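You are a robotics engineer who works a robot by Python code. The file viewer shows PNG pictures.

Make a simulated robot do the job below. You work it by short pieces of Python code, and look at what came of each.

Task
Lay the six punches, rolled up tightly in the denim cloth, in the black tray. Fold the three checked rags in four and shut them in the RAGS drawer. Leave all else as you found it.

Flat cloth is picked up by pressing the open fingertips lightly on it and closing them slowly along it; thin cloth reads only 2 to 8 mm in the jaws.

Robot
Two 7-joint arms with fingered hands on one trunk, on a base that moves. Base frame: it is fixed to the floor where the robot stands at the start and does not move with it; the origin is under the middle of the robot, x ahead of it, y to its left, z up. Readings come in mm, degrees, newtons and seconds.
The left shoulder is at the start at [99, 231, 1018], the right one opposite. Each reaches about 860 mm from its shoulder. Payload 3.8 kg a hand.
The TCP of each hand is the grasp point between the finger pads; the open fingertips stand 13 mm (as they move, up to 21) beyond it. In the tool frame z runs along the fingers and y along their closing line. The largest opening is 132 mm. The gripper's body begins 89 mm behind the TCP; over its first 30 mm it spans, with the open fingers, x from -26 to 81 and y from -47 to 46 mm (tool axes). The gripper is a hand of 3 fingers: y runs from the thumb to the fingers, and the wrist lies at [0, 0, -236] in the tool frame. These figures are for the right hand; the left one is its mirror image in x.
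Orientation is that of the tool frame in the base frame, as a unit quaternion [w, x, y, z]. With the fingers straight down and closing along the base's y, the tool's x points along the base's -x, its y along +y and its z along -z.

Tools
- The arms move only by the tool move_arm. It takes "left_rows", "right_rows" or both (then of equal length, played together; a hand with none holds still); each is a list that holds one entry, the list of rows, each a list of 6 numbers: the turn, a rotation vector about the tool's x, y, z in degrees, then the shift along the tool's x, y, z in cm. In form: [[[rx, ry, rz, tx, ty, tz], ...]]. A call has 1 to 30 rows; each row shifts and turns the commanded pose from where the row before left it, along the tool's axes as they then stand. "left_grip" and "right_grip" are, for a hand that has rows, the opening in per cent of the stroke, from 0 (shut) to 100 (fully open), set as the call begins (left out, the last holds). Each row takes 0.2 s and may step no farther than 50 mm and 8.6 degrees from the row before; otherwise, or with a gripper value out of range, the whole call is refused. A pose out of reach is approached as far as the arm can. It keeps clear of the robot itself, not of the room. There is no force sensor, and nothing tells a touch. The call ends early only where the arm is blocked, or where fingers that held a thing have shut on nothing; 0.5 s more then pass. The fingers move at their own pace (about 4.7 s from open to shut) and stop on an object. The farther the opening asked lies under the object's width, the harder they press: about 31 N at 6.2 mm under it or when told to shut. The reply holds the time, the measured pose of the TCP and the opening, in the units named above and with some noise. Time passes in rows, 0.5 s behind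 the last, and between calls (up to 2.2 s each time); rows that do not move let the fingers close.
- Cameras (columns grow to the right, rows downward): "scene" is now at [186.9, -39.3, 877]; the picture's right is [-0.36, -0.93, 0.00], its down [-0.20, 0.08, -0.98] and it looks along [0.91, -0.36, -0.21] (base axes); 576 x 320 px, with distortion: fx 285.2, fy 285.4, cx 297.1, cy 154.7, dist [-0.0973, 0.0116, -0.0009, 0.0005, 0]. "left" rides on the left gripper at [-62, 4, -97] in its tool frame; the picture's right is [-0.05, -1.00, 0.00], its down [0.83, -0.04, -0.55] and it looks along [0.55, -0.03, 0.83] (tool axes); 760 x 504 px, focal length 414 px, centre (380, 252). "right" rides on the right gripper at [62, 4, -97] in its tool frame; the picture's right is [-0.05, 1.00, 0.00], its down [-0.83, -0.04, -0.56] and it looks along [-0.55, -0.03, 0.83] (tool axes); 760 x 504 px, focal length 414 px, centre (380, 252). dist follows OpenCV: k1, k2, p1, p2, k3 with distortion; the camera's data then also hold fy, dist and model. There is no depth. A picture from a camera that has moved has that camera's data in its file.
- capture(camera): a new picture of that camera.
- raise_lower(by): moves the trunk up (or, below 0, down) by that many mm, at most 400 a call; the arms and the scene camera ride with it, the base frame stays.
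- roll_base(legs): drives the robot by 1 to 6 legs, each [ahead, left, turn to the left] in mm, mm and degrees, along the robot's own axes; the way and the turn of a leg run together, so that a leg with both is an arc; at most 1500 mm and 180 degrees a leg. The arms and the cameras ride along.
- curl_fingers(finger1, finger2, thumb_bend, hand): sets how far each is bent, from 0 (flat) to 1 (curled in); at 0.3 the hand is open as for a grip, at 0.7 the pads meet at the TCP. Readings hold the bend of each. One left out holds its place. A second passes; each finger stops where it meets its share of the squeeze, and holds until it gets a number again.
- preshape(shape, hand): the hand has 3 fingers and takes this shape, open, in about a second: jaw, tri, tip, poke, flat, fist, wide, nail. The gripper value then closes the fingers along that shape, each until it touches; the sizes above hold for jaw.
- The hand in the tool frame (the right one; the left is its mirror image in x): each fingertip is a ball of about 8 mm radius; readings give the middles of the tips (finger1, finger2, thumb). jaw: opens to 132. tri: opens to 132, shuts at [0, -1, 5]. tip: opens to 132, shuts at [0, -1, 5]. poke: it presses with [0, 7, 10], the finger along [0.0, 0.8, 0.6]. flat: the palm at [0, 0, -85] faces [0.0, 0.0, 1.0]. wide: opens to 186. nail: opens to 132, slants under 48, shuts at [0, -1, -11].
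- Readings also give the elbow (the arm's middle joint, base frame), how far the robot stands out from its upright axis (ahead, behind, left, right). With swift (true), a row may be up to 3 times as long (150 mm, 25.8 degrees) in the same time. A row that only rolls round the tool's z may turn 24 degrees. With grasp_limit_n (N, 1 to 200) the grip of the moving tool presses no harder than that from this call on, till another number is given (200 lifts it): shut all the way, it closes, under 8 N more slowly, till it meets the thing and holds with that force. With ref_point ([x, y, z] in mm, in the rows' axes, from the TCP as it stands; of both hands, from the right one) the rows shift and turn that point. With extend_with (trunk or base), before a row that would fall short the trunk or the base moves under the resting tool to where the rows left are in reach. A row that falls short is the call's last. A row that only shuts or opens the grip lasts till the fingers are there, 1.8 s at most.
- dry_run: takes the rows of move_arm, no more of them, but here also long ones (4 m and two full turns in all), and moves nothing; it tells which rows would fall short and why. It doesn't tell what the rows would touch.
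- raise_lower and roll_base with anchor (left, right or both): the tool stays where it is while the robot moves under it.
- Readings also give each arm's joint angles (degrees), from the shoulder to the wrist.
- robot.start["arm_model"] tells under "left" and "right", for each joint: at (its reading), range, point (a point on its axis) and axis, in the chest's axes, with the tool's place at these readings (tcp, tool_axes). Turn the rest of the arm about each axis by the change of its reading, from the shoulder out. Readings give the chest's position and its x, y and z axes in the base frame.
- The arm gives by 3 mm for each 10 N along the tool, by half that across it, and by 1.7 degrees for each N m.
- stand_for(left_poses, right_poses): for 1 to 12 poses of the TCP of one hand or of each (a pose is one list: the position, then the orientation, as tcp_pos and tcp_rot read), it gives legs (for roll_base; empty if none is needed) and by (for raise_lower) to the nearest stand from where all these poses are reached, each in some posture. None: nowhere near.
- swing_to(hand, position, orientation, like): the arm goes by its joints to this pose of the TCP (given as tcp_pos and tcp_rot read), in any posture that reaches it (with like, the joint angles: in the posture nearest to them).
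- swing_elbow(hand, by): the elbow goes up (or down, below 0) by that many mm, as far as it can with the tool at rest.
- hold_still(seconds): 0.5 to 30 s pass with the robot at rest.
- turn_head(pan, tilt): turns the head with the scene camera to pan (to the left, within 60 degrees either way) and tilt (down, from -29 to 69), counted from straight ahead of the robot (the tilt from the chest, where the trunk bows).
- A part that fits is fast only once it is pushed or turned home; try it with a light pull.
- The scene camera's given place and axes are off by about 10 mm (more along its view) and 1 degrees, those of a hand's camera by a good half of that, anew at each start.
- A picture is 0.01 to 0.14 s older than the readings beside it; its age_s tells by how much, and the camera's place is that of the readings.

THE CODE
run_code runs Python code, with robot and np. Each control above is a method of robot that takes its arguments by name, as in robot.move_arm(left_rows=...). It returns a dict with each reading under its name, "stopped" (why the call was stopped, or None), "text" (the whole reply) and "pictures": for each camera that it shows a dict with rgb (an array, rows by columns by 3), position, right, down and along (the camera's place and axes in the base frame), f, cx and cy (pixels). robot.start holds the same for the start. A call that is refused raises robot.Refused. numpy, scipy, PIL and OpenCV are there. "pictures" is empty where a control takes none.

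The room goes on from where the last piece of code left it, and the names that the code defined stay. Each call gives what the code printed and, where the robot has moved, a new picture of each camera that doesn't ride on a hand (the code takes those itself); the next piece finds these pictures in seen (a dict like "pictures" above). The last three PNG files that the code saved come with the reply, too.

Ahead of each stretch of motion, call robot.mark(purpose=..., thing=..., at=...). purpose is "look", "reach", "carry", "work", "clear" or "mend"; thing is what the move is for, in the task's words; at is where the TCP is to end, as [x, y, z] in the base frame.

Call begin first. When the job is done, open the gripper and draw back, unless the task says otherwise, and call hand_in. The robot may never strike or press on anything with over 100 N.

Request:
begin()

```text
The code runs in /workdir/runs/start0.
t: 0.0
left_tcp_pos: [432.5, -73.2, 1045.0]
left_tcp_rot: [-0.003, -0.001, 1.0, -0.004]
left_width: 131.8
left_shape: jaw
left_bend: [0.3, 0.3, 0.3]
left_fingertips: [[-11.7, 73.9, 5.2], [11.8, 73.9, 5.3], [0.5, -74.5, 4.2]]
left_joint angles: [153.6, 33.6, -74.3, 76.9, -59.2, 103.8, -7.6]
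left_elbow: [369.9, 206.9, 1194.0]
right_tcp_pos: [400.4, -444.2, 958.9]
right_tcp_rot: [-0.001, -0.001, 1.0, 0.002]
right_width: 131.8
right_shape: jaw
right_bend: [0.3, 0.3, 0.3]
right_fingertips: [[12.2, 74.5, 5.0], [-12.1, 74.3, 5.0], [-0.3, -73.9, 4.2]]
right_joint angles: [-45.9, 106.4, 101.4, 101.5, -70.5, 107.8, 116.0]
right_elbow: [137.0, -543.0, 1095.2]
trunk travel left (down, up): [-301.0, 181.0]
robot x, y, heading: [-1.3, 0.6, 0.0]
stands out: [520.0, 290.0, 300.0, 610.0]
chest position: [54.8, 0.0, 1002.4]
chest axes: [[0.8436, 0.0, -0.5369], [0.0, 1.0, 0.0], [0.5369, 0.0, 0.8436]]
head pan, tilt: [-21.3, 12.3]
at 0 s; pictures: scene
```

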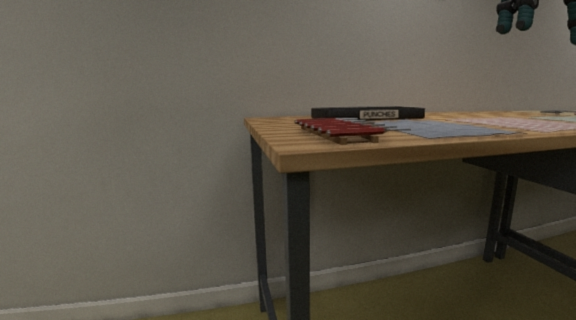

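```python
import json
from PIL import Image
for k,v in robot.start.items():
    if k not in('pictures',): print(k, v)
print([m for m in dir(robot) if not m.startswith('_')])
def save(p,name,scale=1):
    im=Image.fromarray(p['rgb'])
    if scale!=1: im=im.resize((int(im.width*scale),int(im.height*scale)),Image.LANCZOS)
    im.save(name)
P={}
for c in ['left','right','scene']:
    r=robot.capture(camera=c)
    p=r['pictures'][c]; P[c+'0']=p
    print({k:v for k,v in p.items() if k!='rgb'})
    save(p,c+'0.png',2 if c=='scene' else 1)
```

```text
stopped None
text t: 0.0
left_tcp_pos: [432.5, -73.2, 1045.0]
left_tcp_rot: [-0.003, -0.001, 1.0, -0.004]
left_width: 131.8
left_shape: jaw
left_bend: [0.3, 0.3, 0.3]
left_fingertips: [[-11.7, 73.9, 5.2], [11.8, 73.9, 5.3], [0.5, -74.5, 4.2]]
left_joint angles: [153.6, 33.6, -74.3, 76.9, -59.2, 103.8, -7.6]
left_elbow: [369.9, 206.9, 1194.0]
right_tcp_pos: [400.4, -444.2, 958.9]
right_tcp_rot: [-0.001, -0.001, 1.0, 0.002]
right_width: 131.8
right_shape: jaw
right_bend: [0.3, 0.3, 0.3]
right_fingertips: [[12.2, 74.5, 5.0], [-12.1, 74.3, 5.0], [-0.3, -73.9, 4.2]]
right_joint angles: [-45.9, 106.4, 101.4, 101.5, -70.5, 107.8, 116.0]
right_elbow: [137.0, -543.0, 1095.2]
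trunk travel left (down, up): [-301.0, 181.0]
robot x, y, heading: [-1.3, 0.6, 0.0]
stands out: [520.0, 290.0, 300.0, 610.0]
chest position: [54.8, 0.0, 1002.4]
chest axes: [[0.8436, 0.0, -0.5369], [0.0, 1.0, 0.0], [0.5369, 0.0, 0.8436]]
head pan, tilt: [-21.3, 12.3]
t 0.0
left_tcp_pos [432.5, -73.2, 1045.0]
left_tcp_rot [-0.003, -0.001, 1.0, -0.004]
left_width 131.8
left_shape jaw
left_bend [0.3, 0.3, 0.3]
left_fingertips [[-11.7, 73.9, 5.2], [11.8, 73.9, 5.3], [0.5, -74.5, 4.2]]
left_joint angles [153.6, 33.6, -74.3, 76.9, -59.2, 103.8, -7.6]
left_elbow [369.9, 206.9, 1194.0]
right_tcp_pos [400.4, -444.2, 958.9]
right_tcp_rot [-0.001, -0.001, 1.0, 0.002]
right_width 131.8
right_shape jaw
right_bend [0.3, 0.3, 0.3]
right_fingertips [[12.2, 74.5, 5.0], [-12.1, 74.3, 5.0], [-0.3, -73.9, 4.2]]
right_joint angles [-45.9, 106.4, 101.4, 101.5, -70.5, 107.8, 116.0]
right_elbow [137.0, -543.0, 1095.2]
trunk travel left (down, up) [-301.0, 181.0]
robot x, y, heading [-1.3, 0.6, 0.0]
stands out [520.0, 290.0, 300.0, 610.0]
chest position [54.8, 0.0, 1002.4]
chest axes [[0.8436, 0.0, -0.5369], [0.0, 1.0, 0.0], [0.5369, 0.0, 0.8436]]
head pan, tilt [-21.3, 12.3]
arm_model {'left': {'at': [153.57, 33.6, -74.33, 76.88, -59.15, 103.83, -7.62], 'range': [[-66.0, 170.0], [-23.0, 147.0], [-147.0, 147.0], [2.0, 144.0], [-164.0, 164.0], [-115.0, 115.0], [-172.0, 172.0]], 'point': [[20.0, 173.9, 0.0], [29.1, 231.5, 36.9], [70.4, 233.0, 124.4], [163.1, 207.4, 330.6], [174.3, 123.0, 382.7], [170.1, -71.3, 438.9], [199.3, -71.7, 392.3]], 'axis': [[0.0, -0.9553, -0.2955], [-0.8955, -0.1315, 0.4252], [-0.4269, -0.0161, -0.9041], [0.8962, -0.1411, -0.4207], [0.0208, 0.9604, -0.2779], [0.8401, 0.1339, 0.5257], [-0.5314, 0.0077, 0.8471]], 'slides': [False, False, False, False, False, False, False],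 'tcp': [295.6, -73.1, 238.7], 'tool_axes': [[-0.8471, -0.0014, -0.5314], [0.0029, 1.0, -0.0072], [0.5314, -0.0077, -0.8471]]}, 'right': {'at': [-45.9, 106.45, 101.35, 101.55, -70.51, 107.79, 116.05], 'range': [[-66.0, 170.0], [-23.0, 147.0], [-147.0, 147.0], [2.0, 144.0], [-164.0, 164.0], [-115.0, 115.0], [-172.0, 172.0]], 'point': [[20.0, -173.9, 0.0], [5.4, -241.1, 5.9], [4.5, -333.7, 33.7], [19.1, -543.1, 121.8], [75.3, -529.6, 203.1], [188.1, -445.0, 348.2], [217.6, -444.8, 301.8]], 'axis': [[0.0, -0.9553, 0.2955], [-0.696, 0.2122, 0.686], [-0.0093, -0.9579, 0.2869], [-0.8237, 0.17, 0.5409], [0.5573, 0.4183, 0.7172], [-0.3733, 0.8978, -0.2337], [0.5359, 0.0031, -0.8443]], 'slides': [False, False, False, False, False, False, False], 'tcp': [314.8, -444.2, 148.7], 'tool_axes': [[-0.8443, -0.0014, -0.5359], [-0.0028, 1.0, 0.0019], [0.5359, 0.0031, -0.8443]]}}
['Refused', 'start']
{'position': array([ 494.9,  -69.5, 1141.4]), 'right': array([ 0.0535, -0.9986,  0.008 ]), 'down': array([-0.8271, -0.0398,  0.5607]), 'along': array([-0.5596, -0.0366, -0.828 ]), 'f': 413.5, 'cx': 380.0, 'cy': 252.0, 'age_s': 0.017}
{'position': array([ 338.1, -442. , 1056.5]), 'right': array([0.0507, 0.9987, 0.0023]), 'down': array([ 0.8311, -0.0435,  0.5545]), 'along': array([ 0.5538, -0.0263, -0.8322]), 'f': 413.5, 'cx': 380.0, 'cy': 252.0, 'age_s': 0.017}
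{'position': array([186.9, -39.3, 877. ]), 'right': array([-0.3637, -0.9315,  0.    ]), 'down': array([-0.1985,  0.0775, -0.977 ]), 'along': array([ 0.9101, -0.3554, -0.2131]), 'f': 285.2, 'cx': 297.1, 'cy': 154.7, 'fy': 285.4, 'dist': array([-0.0973,  0.0116, -0.0009,  0.0005,  0.    ]), 'model': 'radial', 'age_s': 0.036}
at 0 s; pictures: left0.png, right0.png, scene0.png
```

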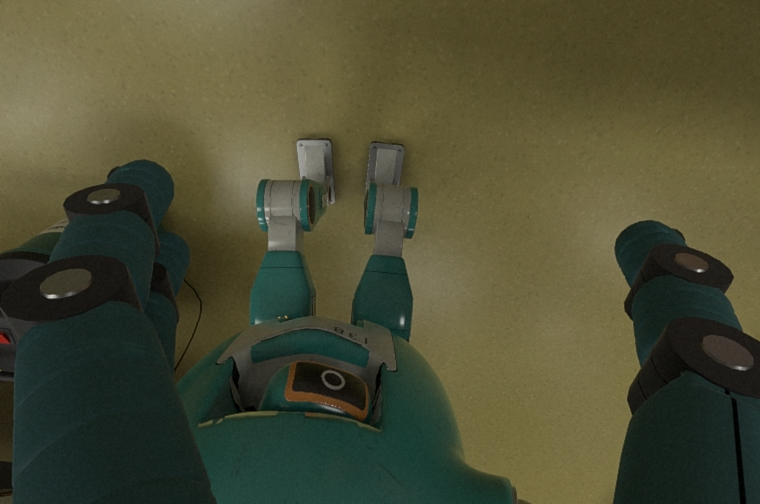

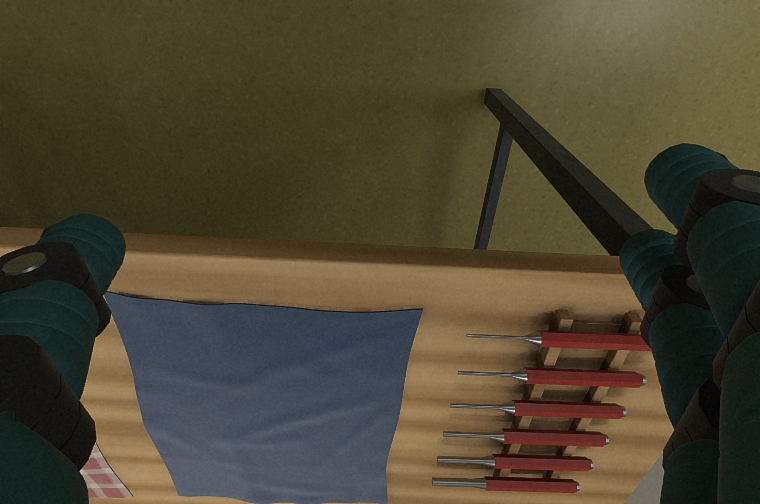

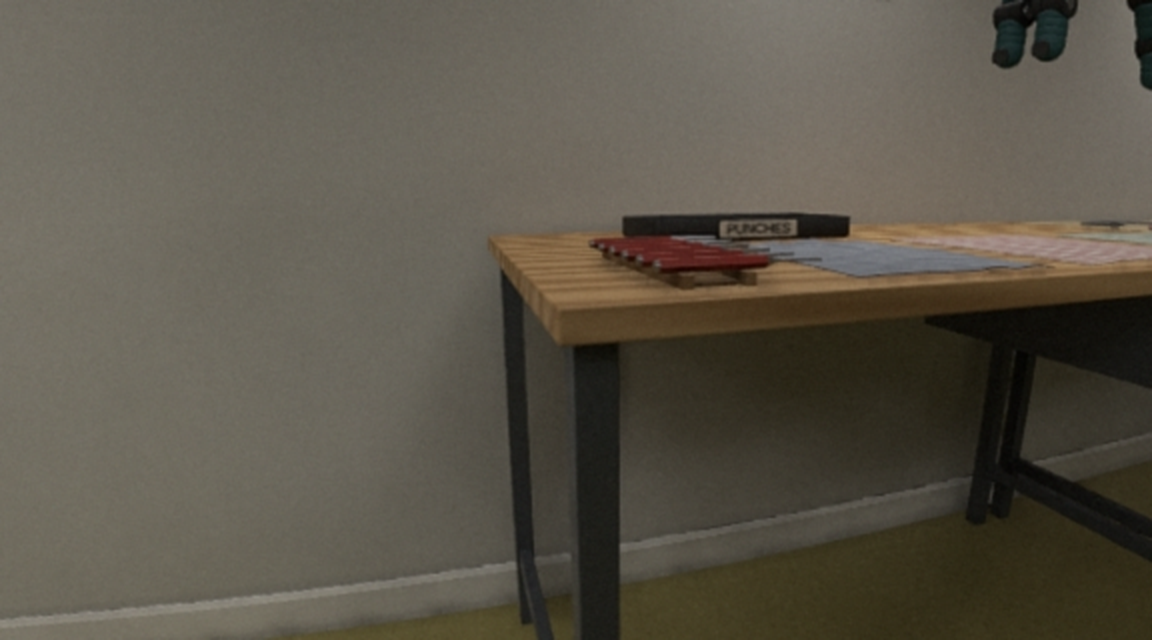

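```python
import cv2
from scipy.spatial.transform import Rotation as Rot
def ray(p,u,v):
    if 'dist' in p:
        K=np.array([[p['f'],0,p['cx']],[0,p.get('fy',p['f']),p['cy']],[0,0,1]])
        x,y=cv2.undistortPoints(np.array([[[u,v]]],float),K,np.array(p['dist']))[0,0]
    else:
        x=(u-p['cx'])/p['f']; y=(v-p['cy'])/p['f']
    d=np.array(p['along'])+x*np.array(p['right'])+y*np.array(p['down'])
    return np.array(p['position'],float),d/np.linalg.norm(d)
def onz(p,u,v,z):
    o,d=ray(p,u,v); return o+d*(z-o[2])/d[2]
def onx(p,u,v,x):
    o,d=ray(p,u,v); return o+d*(x-o[0])/d[0]
def proj(p,X):
    X=np.atleast_2d(np.array(X,float))-np.array(p['position'])
    c=np.stack([X@np.array(p['right']),X@np.array(p['down']),X@np.array(p['along'])],1)
    x=c[:,0]/c[:,2]; y=c[:,1]/c[:,2]
    if 'dist' in p:
        k1,k2,p1,p2,k3=p['dist']; r2=x*x+y*y; g=1+k1*r2+k2*r2**2+k3*r2**3
        x,y=x*g+2*p1*x*y+p2*(r2+2*x*x), y*g+p1*(r2+2*y*y)+2*p2*x*y
    return np.stack([p['f']*x+p['cx'],p.get('fy',p['f'])*y+p['cy']],1)
def tri(*obs):
    A=np.zeros((3,3));b=np.zeros(3);rs=[]
    for p,u,v in obs:
        o,d=ray(p,u,v);M=np.eye(3)-np.outer(d,d);A+=M;b+=M@o;rs.append((o,M))
    X=np.linalg.solve(A,b)
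    return X,[float(np.linalg.norm(M@(X-o)).round(1)) for o,M in rs]
np.set_printoptions(precision=1,suppress=True)
s=P['scene0'];r=P['right0']
print(tri((s,433,138.5),(r,423,309)))
print(tri((s,518,133),(r,106,292)))
print(tri((s,410.5,129.7),(r,467,336)))
robot.mark(purpose='look',thing='rags and RAGS drawer',at=[400,-444,959])
res=robot.turn_head(pan=-55,tilt=14)
p=robot.capture(camera='scene')['pictures']['scene'];P['scene1']=p
save(p,'s.png',2)
```

```text
(array([ 548.4, -423.4,  808. ]), [9.5, 9.5])
(array([ 534.9, -667.8,  801.9]), [0.7, 0.7])
(array([ 566.8, -390.3,  822. ]), [8.3, 8.3])
at 1 s; pictures: scene, s.png
```

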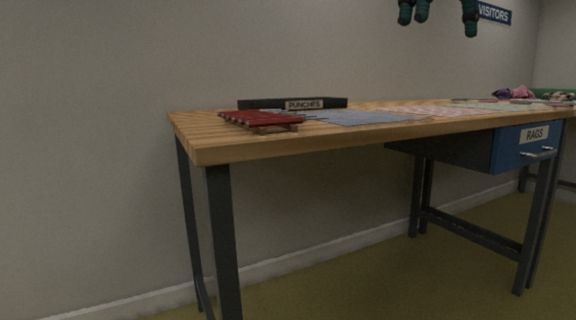

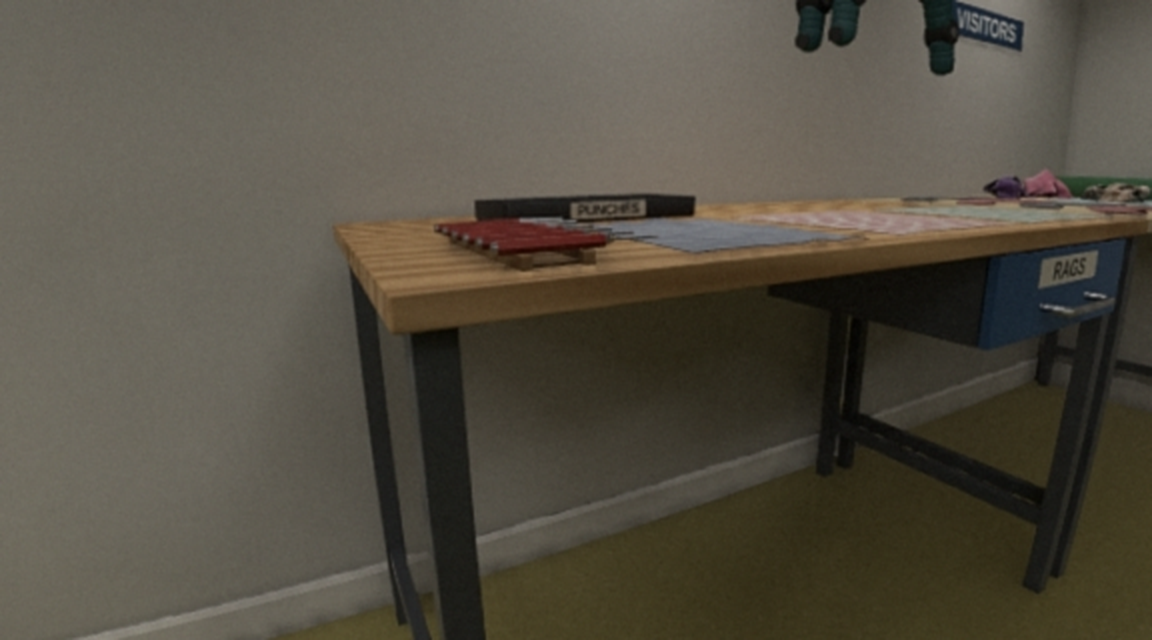

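```python
print(res['text'])
print({k:v for k,v in p.items() if k!='rgb'})
print({k:v for k,v in seen['scene'].items() if k!='rgb'})
Z=802
for uv in [(391,295),(335,225),(1148,222)]:
    print(onz(p,uv[0]/2,uv[1]/2,Z))
for uv in [(106,292),(423,309),(388,500),(178,495),(0,247),(620,271),(467,336),(650,342),(433,483),(580,488)]:
    print(uv,onz(r,*uv,Z))
```

```text
t: 1.1
left_tcp_pos: [432.6, -73.2, 1045.0]
left_tcp_rot: [-0.003, -0.001, 1.0, -0.004]
left_width: 131.8
left_shape: jaw
left_bend: [0.3, 0.3, 0.3]
left_fingertips: [[-11.7, 73.9, 5.2], [11.8, 73.9, 5.3], [0.5, -74.5, 4.2]]
left_joint angles: [153.6, 33.6, -74.3, 76.9, -59.2, 103.8, -7.6]
left_elbow: [369.9, 206.9, 1194.0]
right_tcp_pos: [400.4, -444.2, 958.9]
right_tcp_rot: [-0.001, -0.001, 1.0, 0.002]
right_width: 131.8
right_shape: jaw
right_bend: [0.3, 0.3, 0.3]
right_fingertips: [[12.2, 74.5, 5.0], [-12.1, 74.3, 5.0], [-0.3, -73.9, 4.2]]
right_joint angles: [-45.9, 106.4, 101.4, 101.5, -70.5, 107.8, 116.0]
right_elbow: [137.0, -543.0, 1095.2]
trunk travel left (down, up): [-301.0, 181.0]
robot x, y, heading: [-1.3, 0.6, 0.0]
stands out: [520.0, 290.0, 300.0, 610.0]
chest position: [54.8, 0.0, 1002.3]
chest axes: [[0.8436, 0.0, -0.537], [0.0, 1.0, 0.0], [0.537, 0.0, 0.8436]]
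head pan, tilt: [-34.4, 14.0]
cut short: leg 1
{'position': array([175.4, -61. , 873.8]), 'right': array([-0.6, -0.8,  0. ]), 'down': array([-0.2,  0.1, -1. ]), 'along': array([ 0.8, -0.5, -0.2]), 'f': 285.2, 'cx': 297.1, 'cy': 154.7, 'fy': 285.4, 'dist': array([-0.1,  0. , -0. ,  0. ,  0. ]), 'model': 'radial', 'age_s': 0.019}
{'position': array([175.4, -61. , 873.8]), 'right': array([-0.6, -0.8,  0. ]), 'down': array([-0.2,  0.1, -1. ]), 'along': array([ 0.8, -0.5, -0.2]), 'f': 285.2, 'cx': 297.1, 'cy': 154.7, 'fy': 285.4, 'dist': array([-0.1,  0. , -0. ,  0. ,  0. ]), 'model': 'radial', 'age_s': 0.019}
[ 508.8 -144.7  802. ]
[ 997.5 -199.8  802. ]
[  382.9 -1392.7   802. ]
(106, 292) [ 534.  -667.9  802. ]
(423, 309) [ 565.  -417.9  802. ]
(388, 500) [ 874.6 -458.8  802. ]
(178, 495) [ 848.4 -712.7  802. ]
(0, 247) [ 488.5 -727.5  802. ]
(620, 271) [ 534.5 -267.8  802. ]
(467, 336) [ 597.6 -380.1  802. ]
(650, 342) [ 613.3 -221.1  802. ]
(433, 483) [ 837.5 -404.3  802. ]
(580, 488) [ 858.7 -228.4  802. ]
at 1 s; pictures: none, as the robot has not moved
```

```python
robot.mark(purpose='look',thing='table with punches, denim cloth and rags',at=[400,-444,1140])
res=robot.raise_lower(by=180)
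print(res['text'])
for c in ['left','right','scene']:
    p=robot.capture(camera=c)['pictures'][c]; P[c+'2']=p
    save(p,c+'.png',2 if c=='scene' else 1)
print({k:v for k,v in p.items() if k!='rgb'})
```

```text
t: 3.9
left_tcp_pos: [434.8, -73.2, 1222.1]
left_tcp_rot: [-0.003, -0.001, 1.0, -0.005]
left_width: 131.8
left_shape: jaw
left_bend: [0.3, 0.3, 0.3]
left_fingertips: [[-11.7, 73.9, 5.2], [11.8, 73.9, 5.3], [0.5, -74.5, 4.2]]
left_joint angles: [124.2, 22.4, -68.3, 58.4, -68.1, 107.5, -21.7]
left_elbow: [305.1, 179.0, 1358.0]
right_tcp_pos: [401.8, -444.5, 1136.3]
right_tcp_rot: [-0.003, -0.001, 1.0, 0.002]
right_width: 131.8
right_shape: jaw
right_bend: [0.3, 0.3, 0.3]
right_fingertips: [[12.2, 74.5, 5.0], [-12.1, 74.3, 5.0], [-0.3, -73.9, 4.2]]
right_joint angles: [-23.5, 132.9, 29.8, 86.4, -50.9, 85.5, 100.2]
right_elbow: [104.0, -475.0, 1379.1]
trunk travel left (down, up): [-481.0, 1.0]
robot x, y, heading: [-1.2, 0.6, 0.0]
stands out: [520.0, 280.0, 300.0, 550.0]
chest position: [-16.6, -0.1, 1183.2]
chest axes: [[0.9922, 0.0001, -0.1248], [0.0, 1.0, 0.0002], [0.1248, -0.0002, 0.9922]]
head pan, tilt: [-34.4, 14.0]
{'position': array([ 198.3,  -61.2, 1089.6]), 'right': array([-0.6, -0.8,  0. ]), 'down': array([-0.2,  0.1, -1. ]), 'along': array([ 0.8, -0.5, -0.2]), 'f': 285.2, 'cx': 297.1, 'cy': 154.7, 'fy': 285.4, 'dist': array([-0.1,  0. , -0. ,  0. ,  0. ]), 'model': 'radial', 'age_s': 0.025}
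at 4 s; pictures: scene, left.png, right.png, scene.png
```

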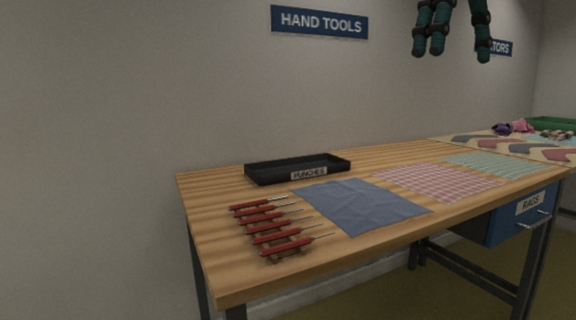

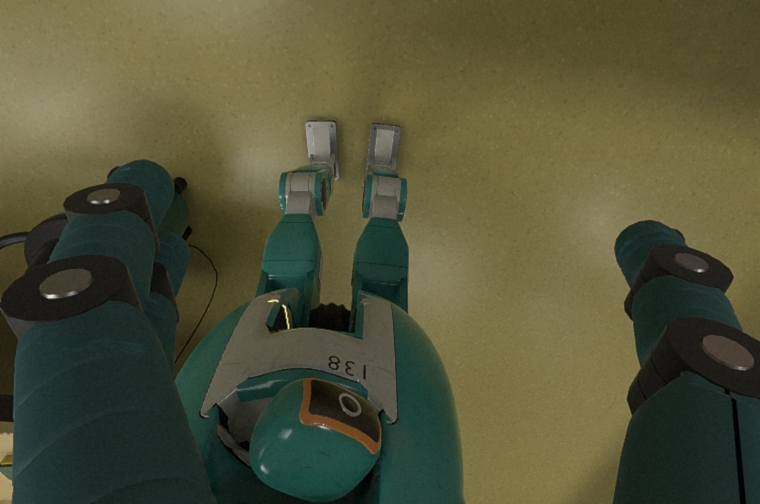

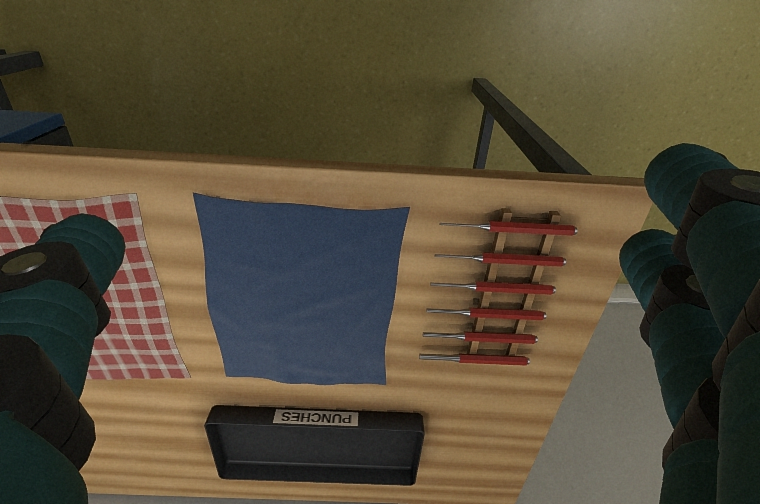

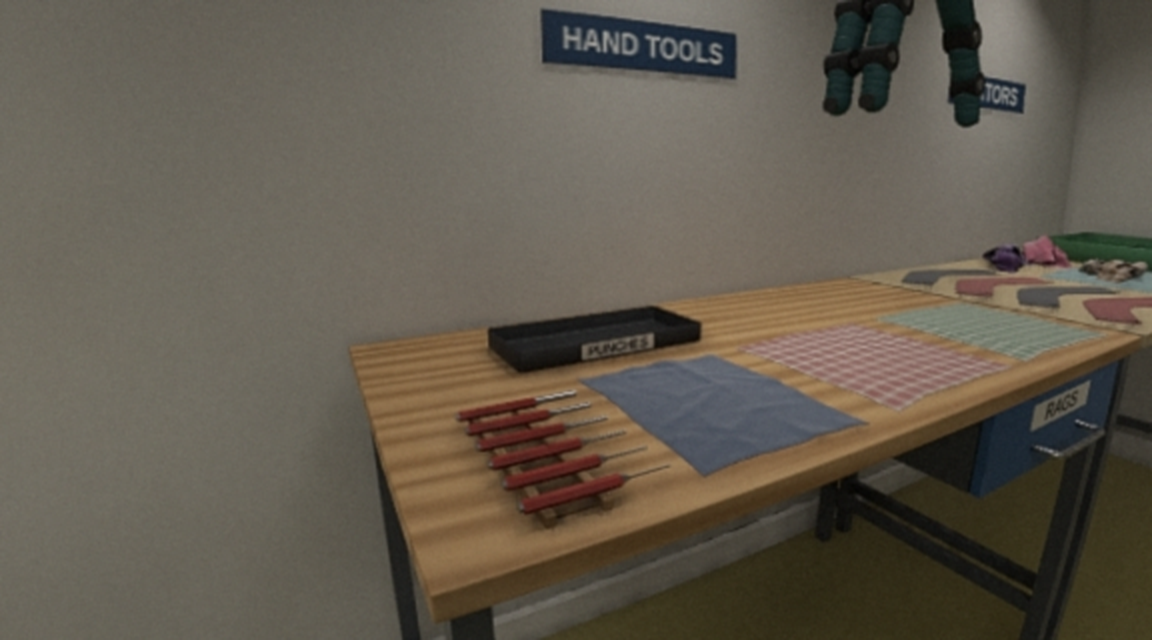

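```python
r0=P['right0'];r2=P['right2'];s2=P['scene2']
prs=[((423,309),(410,207),(705/2,474/2)),((106,292),(193,192.5),(868/2,423/2)),((467,336),(440,224.5),(668/2,467/2)),((178,495),(227,377),(712/2,355/2)),((433,483),(420,356.5),(576/2,393/2)),((580,488),(529,362),(458/2,416/2))]
for a,b,c in prs:
    print(tri((r0,*a),(r2,*b)),tri((r0,*a),(r2,*b),(s2,*c)))
def crop(p,box,name,scale=4):
    im=Image.fromarray(p['rgb']).crop(box); im=im.resize((im.width*scale,im.height*scale),Image.BICUBIC); im.save(name)
crop(s2,(416,100,576,200),'a.png',7)
crop(r2,(400,190,600,390),'b.png',5)
crop(r0,(410,290,680,504),'c.png',4)
```

```text
(array([ 562.5, -417.9,  804.8]), [0.2, 0.2]) (array([ 550.8, -420.7,  810.9]), [5.0, 8.0, 12.9])
(array([ 529.5, -662.1,  808.3]), [0.4, 0.4]) (array([ 525.1, -665.3,  804.2]), [6.2, 6.4, 12.5])
(array([ 578.5, -384.5,  820.8]), [0.1, 0.1]) (array([ 568.2, -387.9,  822.9]), [5.9, 8.2, 14.0])
(array([ 839.3, -705.3,  807.1]), [2.3, 2.3]) (array([ 818.2, -700.3,  810.4]), [6.2, 12.6, 18.8])
(array([ 789.1, -407.6,  826.7]), [0.3, 0.3]) (array([ 767.9, -411.5,  830.5]), [6.5, 11.8, 18.2])
(array([ 807.9, -250.4,  827. ]), [1.0, 1.0]) (array([ 781.3, -262. ,  833.5]), [6.3, 13.2, 19.1])
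at 4 s; pictures: a.png, b.png, c.png
```

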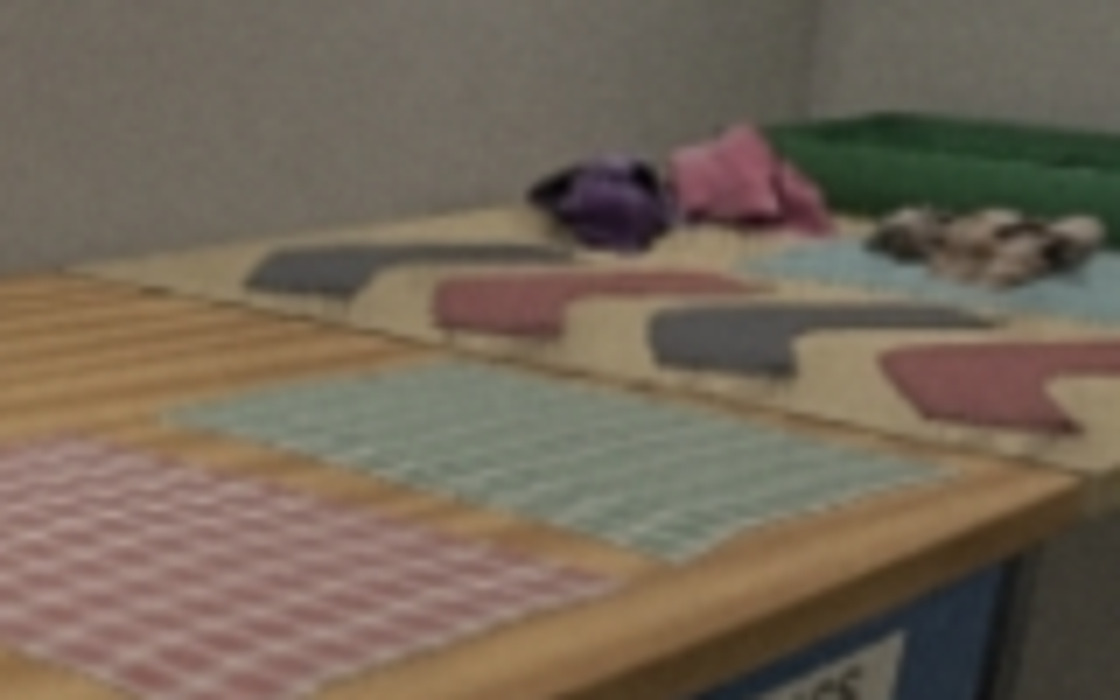

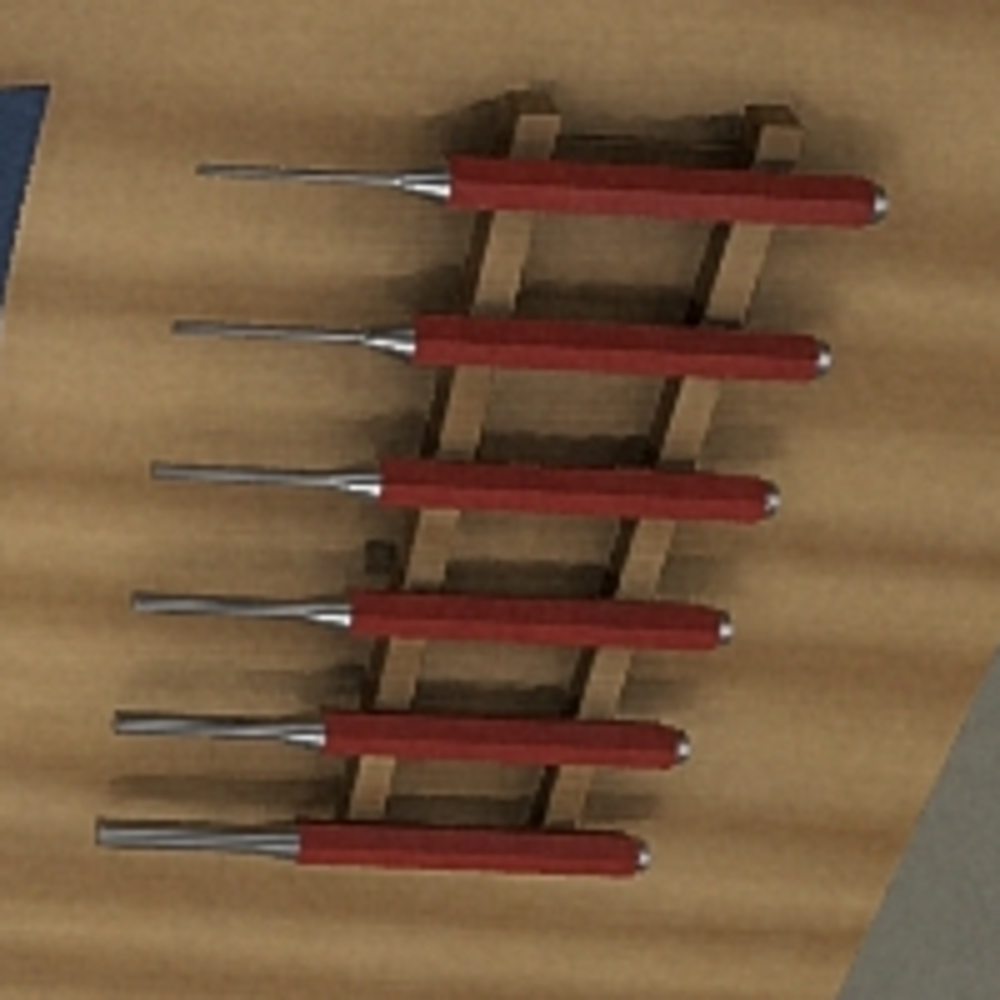

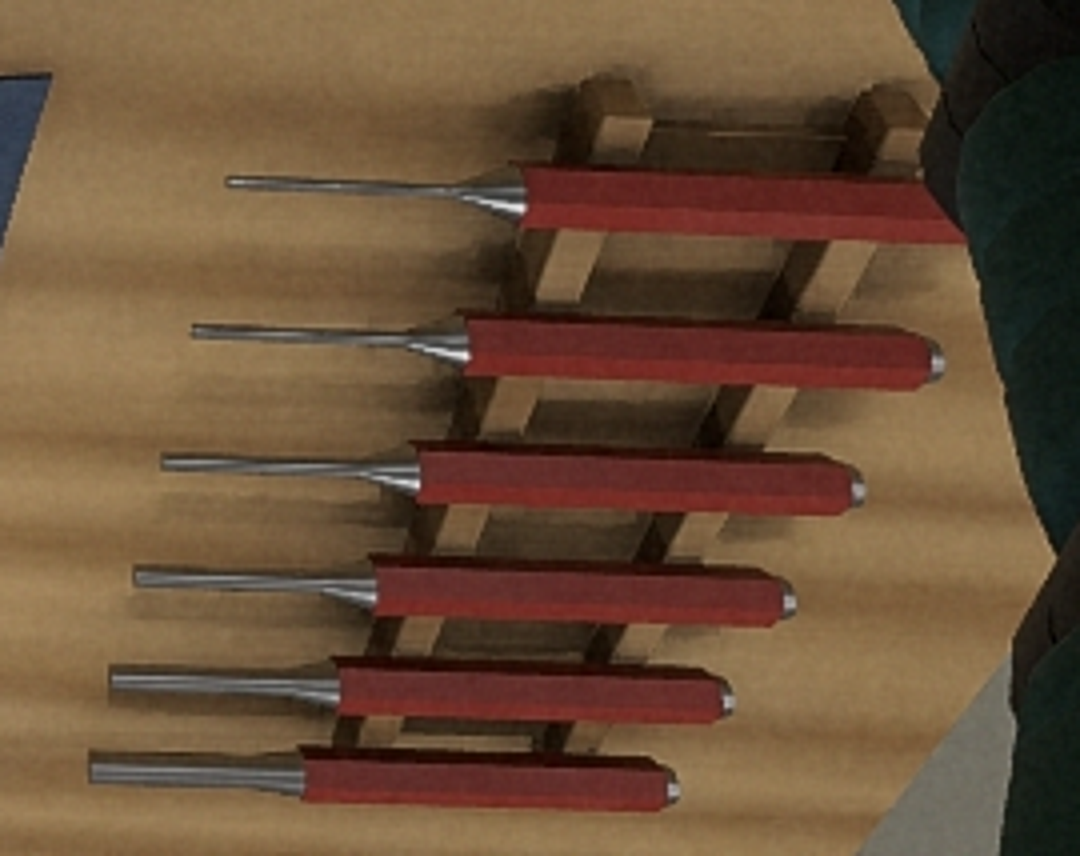

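```python
from PIL import ImageDraw
def ortho(p,z,xr,yr,name,s=2.0,grid=50,marks=[]):
    # picture: up = +x, left = +y
    xs=np.arange(xr[1],xr[0],-1/s); ys=np.arange(yr[1],yr[0],-1/s)
    X,Y=np.meshgrid(xs,ys,indexing='ij')
    pts=np.stack([X.ravel(),Y.ravel(),np.full(X.size,z)],1)
    uv=proj(p,pts)
    bad=((pts-p['position'])@p['along'])<=0
    uv[bad]=-10
    uv=uv.reshape(X.shape+(2,)).astype(np.float32)
    im=cv2.remap(p['rgb'],uv[...,0]-0.0,uv[...,1]-0.0,cv2.INTER_CUBIC)
    im=Image.fromarray(im); d=ImageDraw.Draw(im,'RGBA')
    if grid:
        for x in np.arange(np.ceil(xr[0]/grid)*grid,xr[1],grid):
            v=(xr[1]-x)*s; d.line([(0,v),(im.width,v)],fill=(255,255,255,70)); d.text((2,v-11),str(int(x)),fill=(255,255,0))
        for y in np.arange(np.ceil(yr[0]/grid)*grid,yr[1],grid):
            u=(yr[1]-y)*s; d.line([(u,0),(u,im.height)],fill=(255,255,255,70)); d.text((u+2,2),str(int(y)),fill=(255,255,0))
    for m in marks:
        u=(yr[1]-m[1])*s;v=(xr[1]-m[0])*s; d.ellipse([u-3,v-3,u+3,v+3],outline=(0,255,0))
    if name: im.save(name)
    return im
ortho(r2,805,(450,1150),(-1000,-100),'a.png',1.4)
ortho(s2,805,(300,1150),(-2000,-100),'b.png',0.7,100)
```

```text
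at 4 s; pictures: a.png, b.png
```

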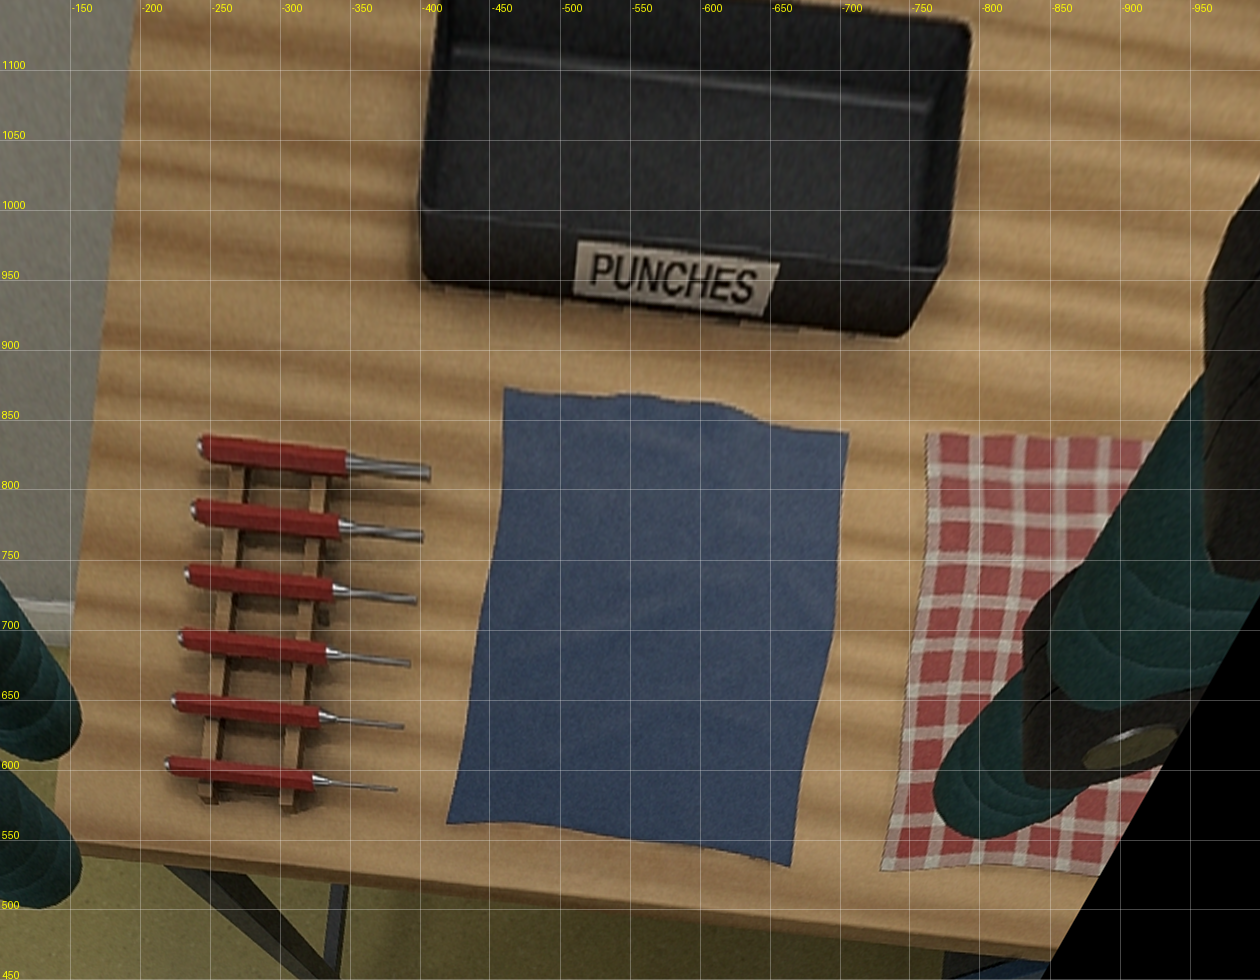

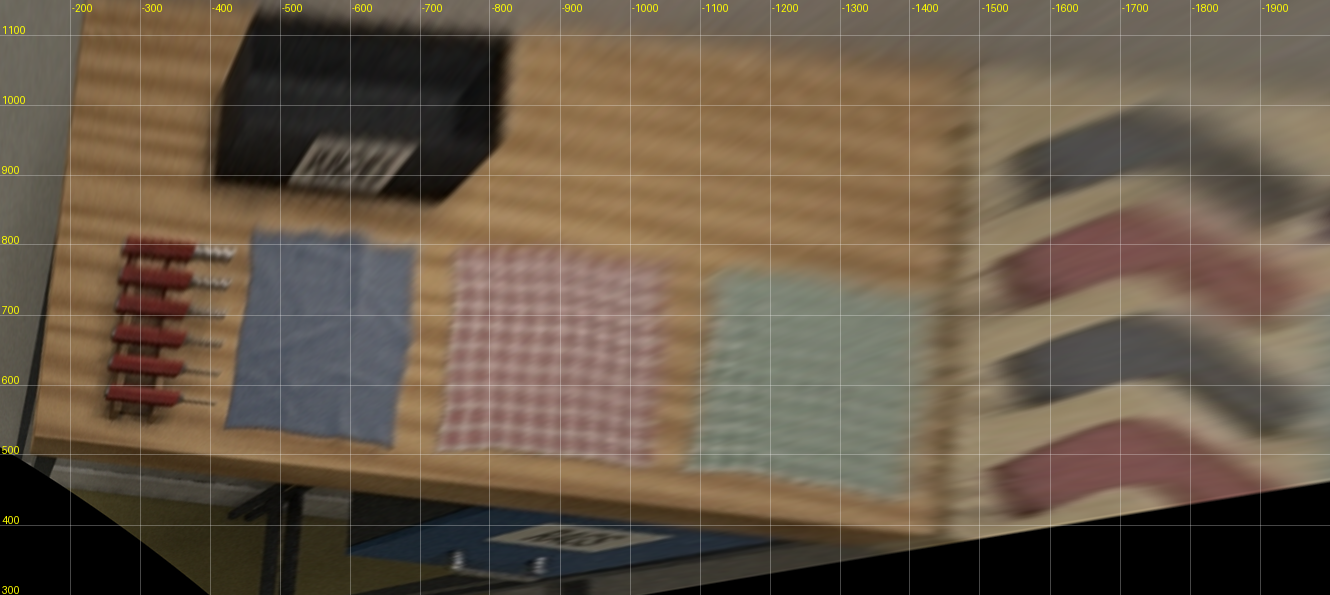

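```python
import time
# table edge fit
e=[onz(r2,u,v,804) for u,v in [(5,151),(640,186)]]
print(e, np.degrees(np.arctan2(e[1][0]-e[0][0],e[1][1]-e[0][1])))
AM=robot.start['arm_model']
def fk(h,q,full=False):
    m=AM[h]; R=np.eye(3); t=np.zeros(3); pts=[]
    for i in range(7):
        a=np.array(m['axis'][i]); a=a/np.linalg.norm(a); p=np.array(m['point'][i])
        pts.append(R@p+t)
        Ri=Rot.from_rotvec(a*np.radians(q[i]-m['at'][i])).as_matrix()
        t=R@(p-Ri@p)+t; R=R@Ri
    T=R@np.array(m['tcp'])+t; A=R@np.array(m['tool_axes']).T
    return (T,A,pts) if full else (T,A)
def chest(res): return np.array(res['chest position']),np.array(res['chest axes']).T
for h in ['left','right']:
    c,C=chest(res); T,A,pts=fk(h,res[h+'_joint angles'],True)
    print(c+C@T,res[h+'_tcp_pos']); print(np.round(C@A,2)); print([c+C@p for p in pts])
    print(fk(h,[0,0,0,0,0,0,0],True))
```

```text
[array([ 473.3, -850.5,  804. ]), array([ 549.8, -157.9,  804. ])] 6.305985576006574
[ 434.2  -73.  1222.9] [434.8, -73.2, 1222.1]
[[-1. -0. -0.]
 [-0.  1. -0.]
 [ 0. -0. -1.]]
[array([   3.2,  173.8, 1180.7]), array([  23.8,  233.4, 1208.8]), array([ 109.6,  225.7, 1252.8]), array([ 306. ,  178.8, 1357.7]), array([ 364.3,  108. , 1397.2]), array([ 436.1,  -70.6, 1459.2]), array([ 435.6,  -71.2, 1404.2])]
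(array([  20. ,  243. , -856.3]), array([[-0.,  1.,  0.],
       [ 1.,  0., -0.],
       [-0.,  0., -1.]]), [array([ 20. , 173.9,   0. ]), array([ 20. , 242.9,   0. ]), array([ 20. , 242.9, -96.8]), array([  49.5,  242.9, -322.3]), array([  19.9,  242.9, -417.7]), array([  19.9,  242.9, -620. ]), array([  20. ,  242.9, -675. ])])
[ 401.3 -444.3 1136.5] [401.8, -444.5, 1136.3]
[[-1. -0. -0.]
 [-0.  1.  0.]
 [ 0.  0. -1.]]
[array([   3.2, -174. , 1180.7]), array([  -4.6, -242.5, 1183.3]), array([  19.8, -314.4, 1243.2]), array([ 105.2, -475.5, 1379.5]), array([ 204.3, -480.9, 1389.9]), array([ 402.7, -444.9, 1372.9]), array([ 402.4, -444.8, 1317.9])]
(array([  20. , -242.9, -856.3]), array([[ 0.,  1.,  0.],
       [ 1., -0., -0.],
       [-0.,  0., -1.]]), [array([  20. , -173.9,    0. ]), array([  20.1, -242.9,    0. ]), array([  20. , -243. ,  -96.7]), array([  49.5, -243. , -322.4]), array([  20. , -243. , -417.7]), array([  20. , -242.9, -620. ]), array([  20. , -242.9, -675. ])])
at 4 s; pictures: none, as the robot has not moved
```

```python
from scipy.optimize import least_squares
TH=np.radians(-6.3)
RT=Rot.from_rotvec([0,0,TH]).as_matrix()   # table->base
def toB(p): return RT@np.array(p,float)
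def toT(p): return RT.T@np.array(p,float)
def camT(p):
    q=dict(p)
    for k in ['position','right','down','along']: q[k]=RT.T@np.array(p[k],float)
    return q
def q2R(q): return Rot.from_quat([q[1],q[2],q[3],q[0]]).as_matrix()
def R2q(R):
    x,y,z,w=Rot.from_matrix(R).as_quat(); return [float(w),float(x),float(y),float(z)]
def Rz(a): return Rot.from_rotvec([0,0,np.radians(a)]).as_matrix()
def Ry(a): return Rot.from_rotvec([0,np.radians(a),0]).as_matrix()
def Rx(a): return Rot.from_rotvec([np.radians(a),0,0]).as_matrix()
R0=np.diag([-1.,1,-1])
def ori(yaw=0,fwd=0,side=0):
    # yaw about vertical; fwd>0: fingers point forward (+u); side>0: fingers point left (+v)
    return Rx(side)@Ry(-fwd)@Rz(yaw)@R0
def ik(h,pos,R,c,C,q0,wreg=0.002):
    lo,hi=np.array(AM[h]['range']).T
    pc=C.T@(np.array(pos)-c); Rc=C.T@R
    def f(q):
        T,A=fk(h,q)
        return np.r_[(T-pc),Rot.from_matrix(A@Rc.T).as_rotvec()*300,wreg*(q-q0)*10]
    s=least_squares(f,np.clip(q0,lo+2.1,hi-2.1),bounds=(lo+2,hi-2),max_nfev=60)
    return s.x,np.linalg.norm(s.fun[:6])
c0=np.array([-16.6,0,1183.2]);C0=Ry(7.2)
base=np.array([290,-450,0])
for h,q0 in [('left',[30,60,-50,90,0,60,0]),('left',res['left_joint angles']),('right',res['right_joint angles'])]:
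  for pos in ([615,-206,825],[850,-206,825],[650,-470,815],[600,-410,805],[900,-487,830]):
    for yaw in (90,-90):
        q,e=ik(h,pos,ori(yaw),c0+base,C0,np.array(q0,float)); print(h,pos,yaw,q.round(),round(e,1))
ortho(camT(r2),804,(520,1200),(-900,-50),'a.png',1.5)
```

```text
left [615, -206, 825] 90 [  47.   68.  -56.  127. -112.   85.   67.] 0.0
left [615, -206, 825] -90 [ 60.  72. -73. 127.  71. -75.  71.] 0.0
left [850, -206, 825] 90 [ 83.  48. -90.  67. -84.  69.  35.] 0.0
left [850, -206, 825] -90 [ 66.  43. -55.  66.  71. -86.  33.] 0.0
left [650, -470, 815] 90 [  78.   26.  -80.   99. -108.   82.   90.] 0.0
left [650, -470, 815] -90 [ 74.  25. -76.  99.  70. -86.  89.] 0.0
left [600, -410, 805] 90 [  64.   34.  -73.  116. -117.   91.   93.] 0.0
left [600, -410, 805] -90 [ 70.  35. -79. 116.  66. -86.  95.] 0.0
left [900, -487, 830] 90 [ 92.  -3. -91.  11. -77.  74.  31.] 28.2
left [900, -487, 830] -90 [ 90.  -3. -64.  11.  75. -76.  31.] 28.2
left [615, -206, 825] 90 [  66.   73.  -80.  127. -108.   72.   72.] 0.0
left [615, -206, 825] -90 [  83.   73. -101.  127. -106.   61. -104.] 0.0
left [850, -206, 825] 90 [ 81.  48. -86.  66. -87.  71.  35.] 0.0
left [850, -206, 825] -90 [  80.   47.  -84.   66.  -88.   72. -145.] 0.0
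left [650, -470, 815] 90 [  77.   25.  -79.   99. -109.   84.   90.] 0.0
left [650, -470, 815] -90 [ 89.  26. -93. 100. -99.  70. -87.] 0.0
left [600, -410, 805] 90 [  65.   34.  -74.  116. -117.   90.   93.] 0.0
left [600, -410, 805] -90 [  88.   35.  -98.  116. -106.   68.  -78.] 0.0
left [900, -487, 830] 90 [ 92.  -3. -85.  11. -83.  74.  31.] 28.2
left [900, -487, 830] -90 [  92.   -3.  -87.   11.  -81.   74. -149.] 28.2
right [615, -206, 825] 90 [-64. 145.  72. 139. -89.  33.  90.] 381.0
right [615, -206, 825] -90 [-64. 145.  72. 139.  91. -33.  90.] 381.1
right [850, -206, 825] 90 [-64. 145.  70. 123. -83.  31.  73.] 443.8
right [850, -206, 825] -90 [-64. 145.  70. 123.  97. -31.  73.] 443.9
right [650, -470, 815] 90 [-64. 145.  59. 132. -91.  38.  79.] 193.3
right [650, -470, 815] -90 [-64. 145.  36. 127. -17.   3. 170.] 246.7
right [600, -410, 805] 90 [-64. 145.  61. 138. -94.  37.  87.] 230.9
right [600, -410, 805] -90 [-64. 145.  61. 138.  86. -37.  87.] 230.9
right [900, -487, 830] 90 [-64. 145.  60. 110. -77.  36.  54.] 279.3
right [900, -487, 830] -90 [-64. 145.  45. 103. -22.  19. 170.] 311.0
at 4 s; pictures: a.png
```

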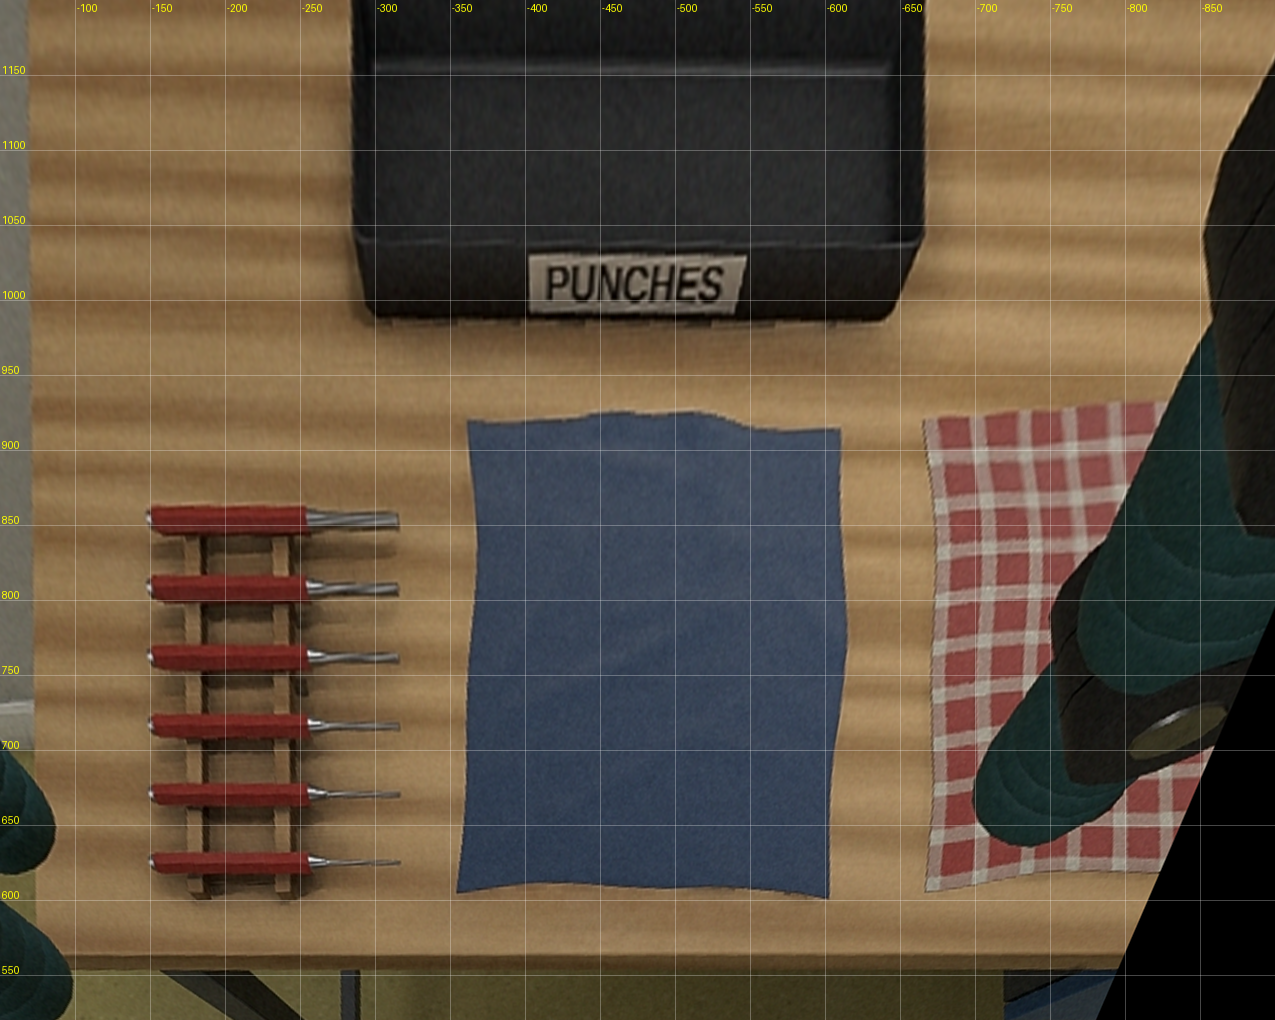

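```python
S={'res':res}
def upd(r):
    S['res']=r
    if r.get('stopped'): print('STOPPED',r['stopped'])
    for l in r['text'].split('\n'):
        if not any(l.startswith(k) for k in ['t:','left_','right_','trunk','robot x','stands','chest','head']): print('NOTE',l)
    return r
def baseT():
    x,y,h=S['res']['robot x, y, heading']; p=toT([x,y,0]); return p[0],p[1],h-np.degrees(TH)
def drive(u,v,hd=0,**kw):
    u0,v0,h0=baseT(); dh=hd-h0
    d=Rz(-h0-dh/2)@np.array([u-u0,v-v0,0]); a=np.radians(dh)/2
    if abs(a)>1e-4: d=d*a/np.sin(a)
    r=upd(robot.roll_base(legs=[[float(d[0]),float(d[1]),float(dh)]],**kw)); print('base',np.round(baseT(),1)); return r
def mark(purpose,thing,at): robot.mark(purpose=purpose,thing=thing,at=[float(round(x,1)) for x in toB(at)])
def pose(h):
    r=S['res']; return toT(r[h+'_tcp_pos']),RT.T@q2R(r[h+'_tcp_rot'])
def snap(c,name=None,scale=None):
    p=camT(robot.capture(camera=c)['pictures'][c])
    if name: save(p,name,scale or (2 if c=='scene' else 1))
    return p
mark('reach','punches',[724,-544,1222])
t0=time.time()
drive(290,-470,0)
upd(robot.turn_head(pan=0,tilt=42))
print(S['res']['text'],time.time()-t0)
P['s3']=snap('scene','s.png');P['l3']=snap('left','l.png');P['r3']=snap('right','r.png')
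```

```text
base [ 292.  -482.1   -0.1]
t: 10.5
left_tcp_pos: [659.9, -633.7, 1224.9]
left_tcp_rot: [-0.004, 0.055, 0.998, -0.005]
left_width: 131.8
left_shape: jaw
left_bend: [0.3, 0.3, 0.3]
left_fingertips: [[-11.7, 73.9, 5.2], [11.8, 73.9, 5.3], [0.5, -74.5, 4.2]]
left_joint angles: [124.4, 22.3, -68.3, 58.1, -68.0, 107.7, -21.7]
left_elbow: [560.9, -368.9, 1358.9]
right_tcp_pos: [586.2, -998.6, 1138.9]
right_tcp_rot: [0.0, 0.055, 0.998, 0.002]
right_width: 131.8
right_shape: jaw
right_bend: [0.3, 0.3, 0.3]
right_fingertips: [[12.2, 74.5, 5.0], [-12.1, 74.3, 5.0], [-0.3, -73.9, 4.2]]
right_joint angles: [-23.0, 132.5, 29.9, 86.6, -51.1, 85.6, 100.4]
right_elbow: [287.1, -996.9, 1379.1]
trunk travel left (down, up): [-481.0, 1.0]
robot x, y, heading: [237.3, -511.3, -6.4]
stands out: [520.0, 280.0, 300.0, 550.0]
chest position: [221.1, -510.4, 1183.0]
chest axes: [[0.9861, -0.1108, -0.1241], [0.1117, 0.9937, 0.0], [0.1234, -0.0139, 0.9923]]
head pan, tilt: [-0.1, 42.0] 3.794703483581543
at 11 s; pictures: scene, s.png, l.png, r.png
```

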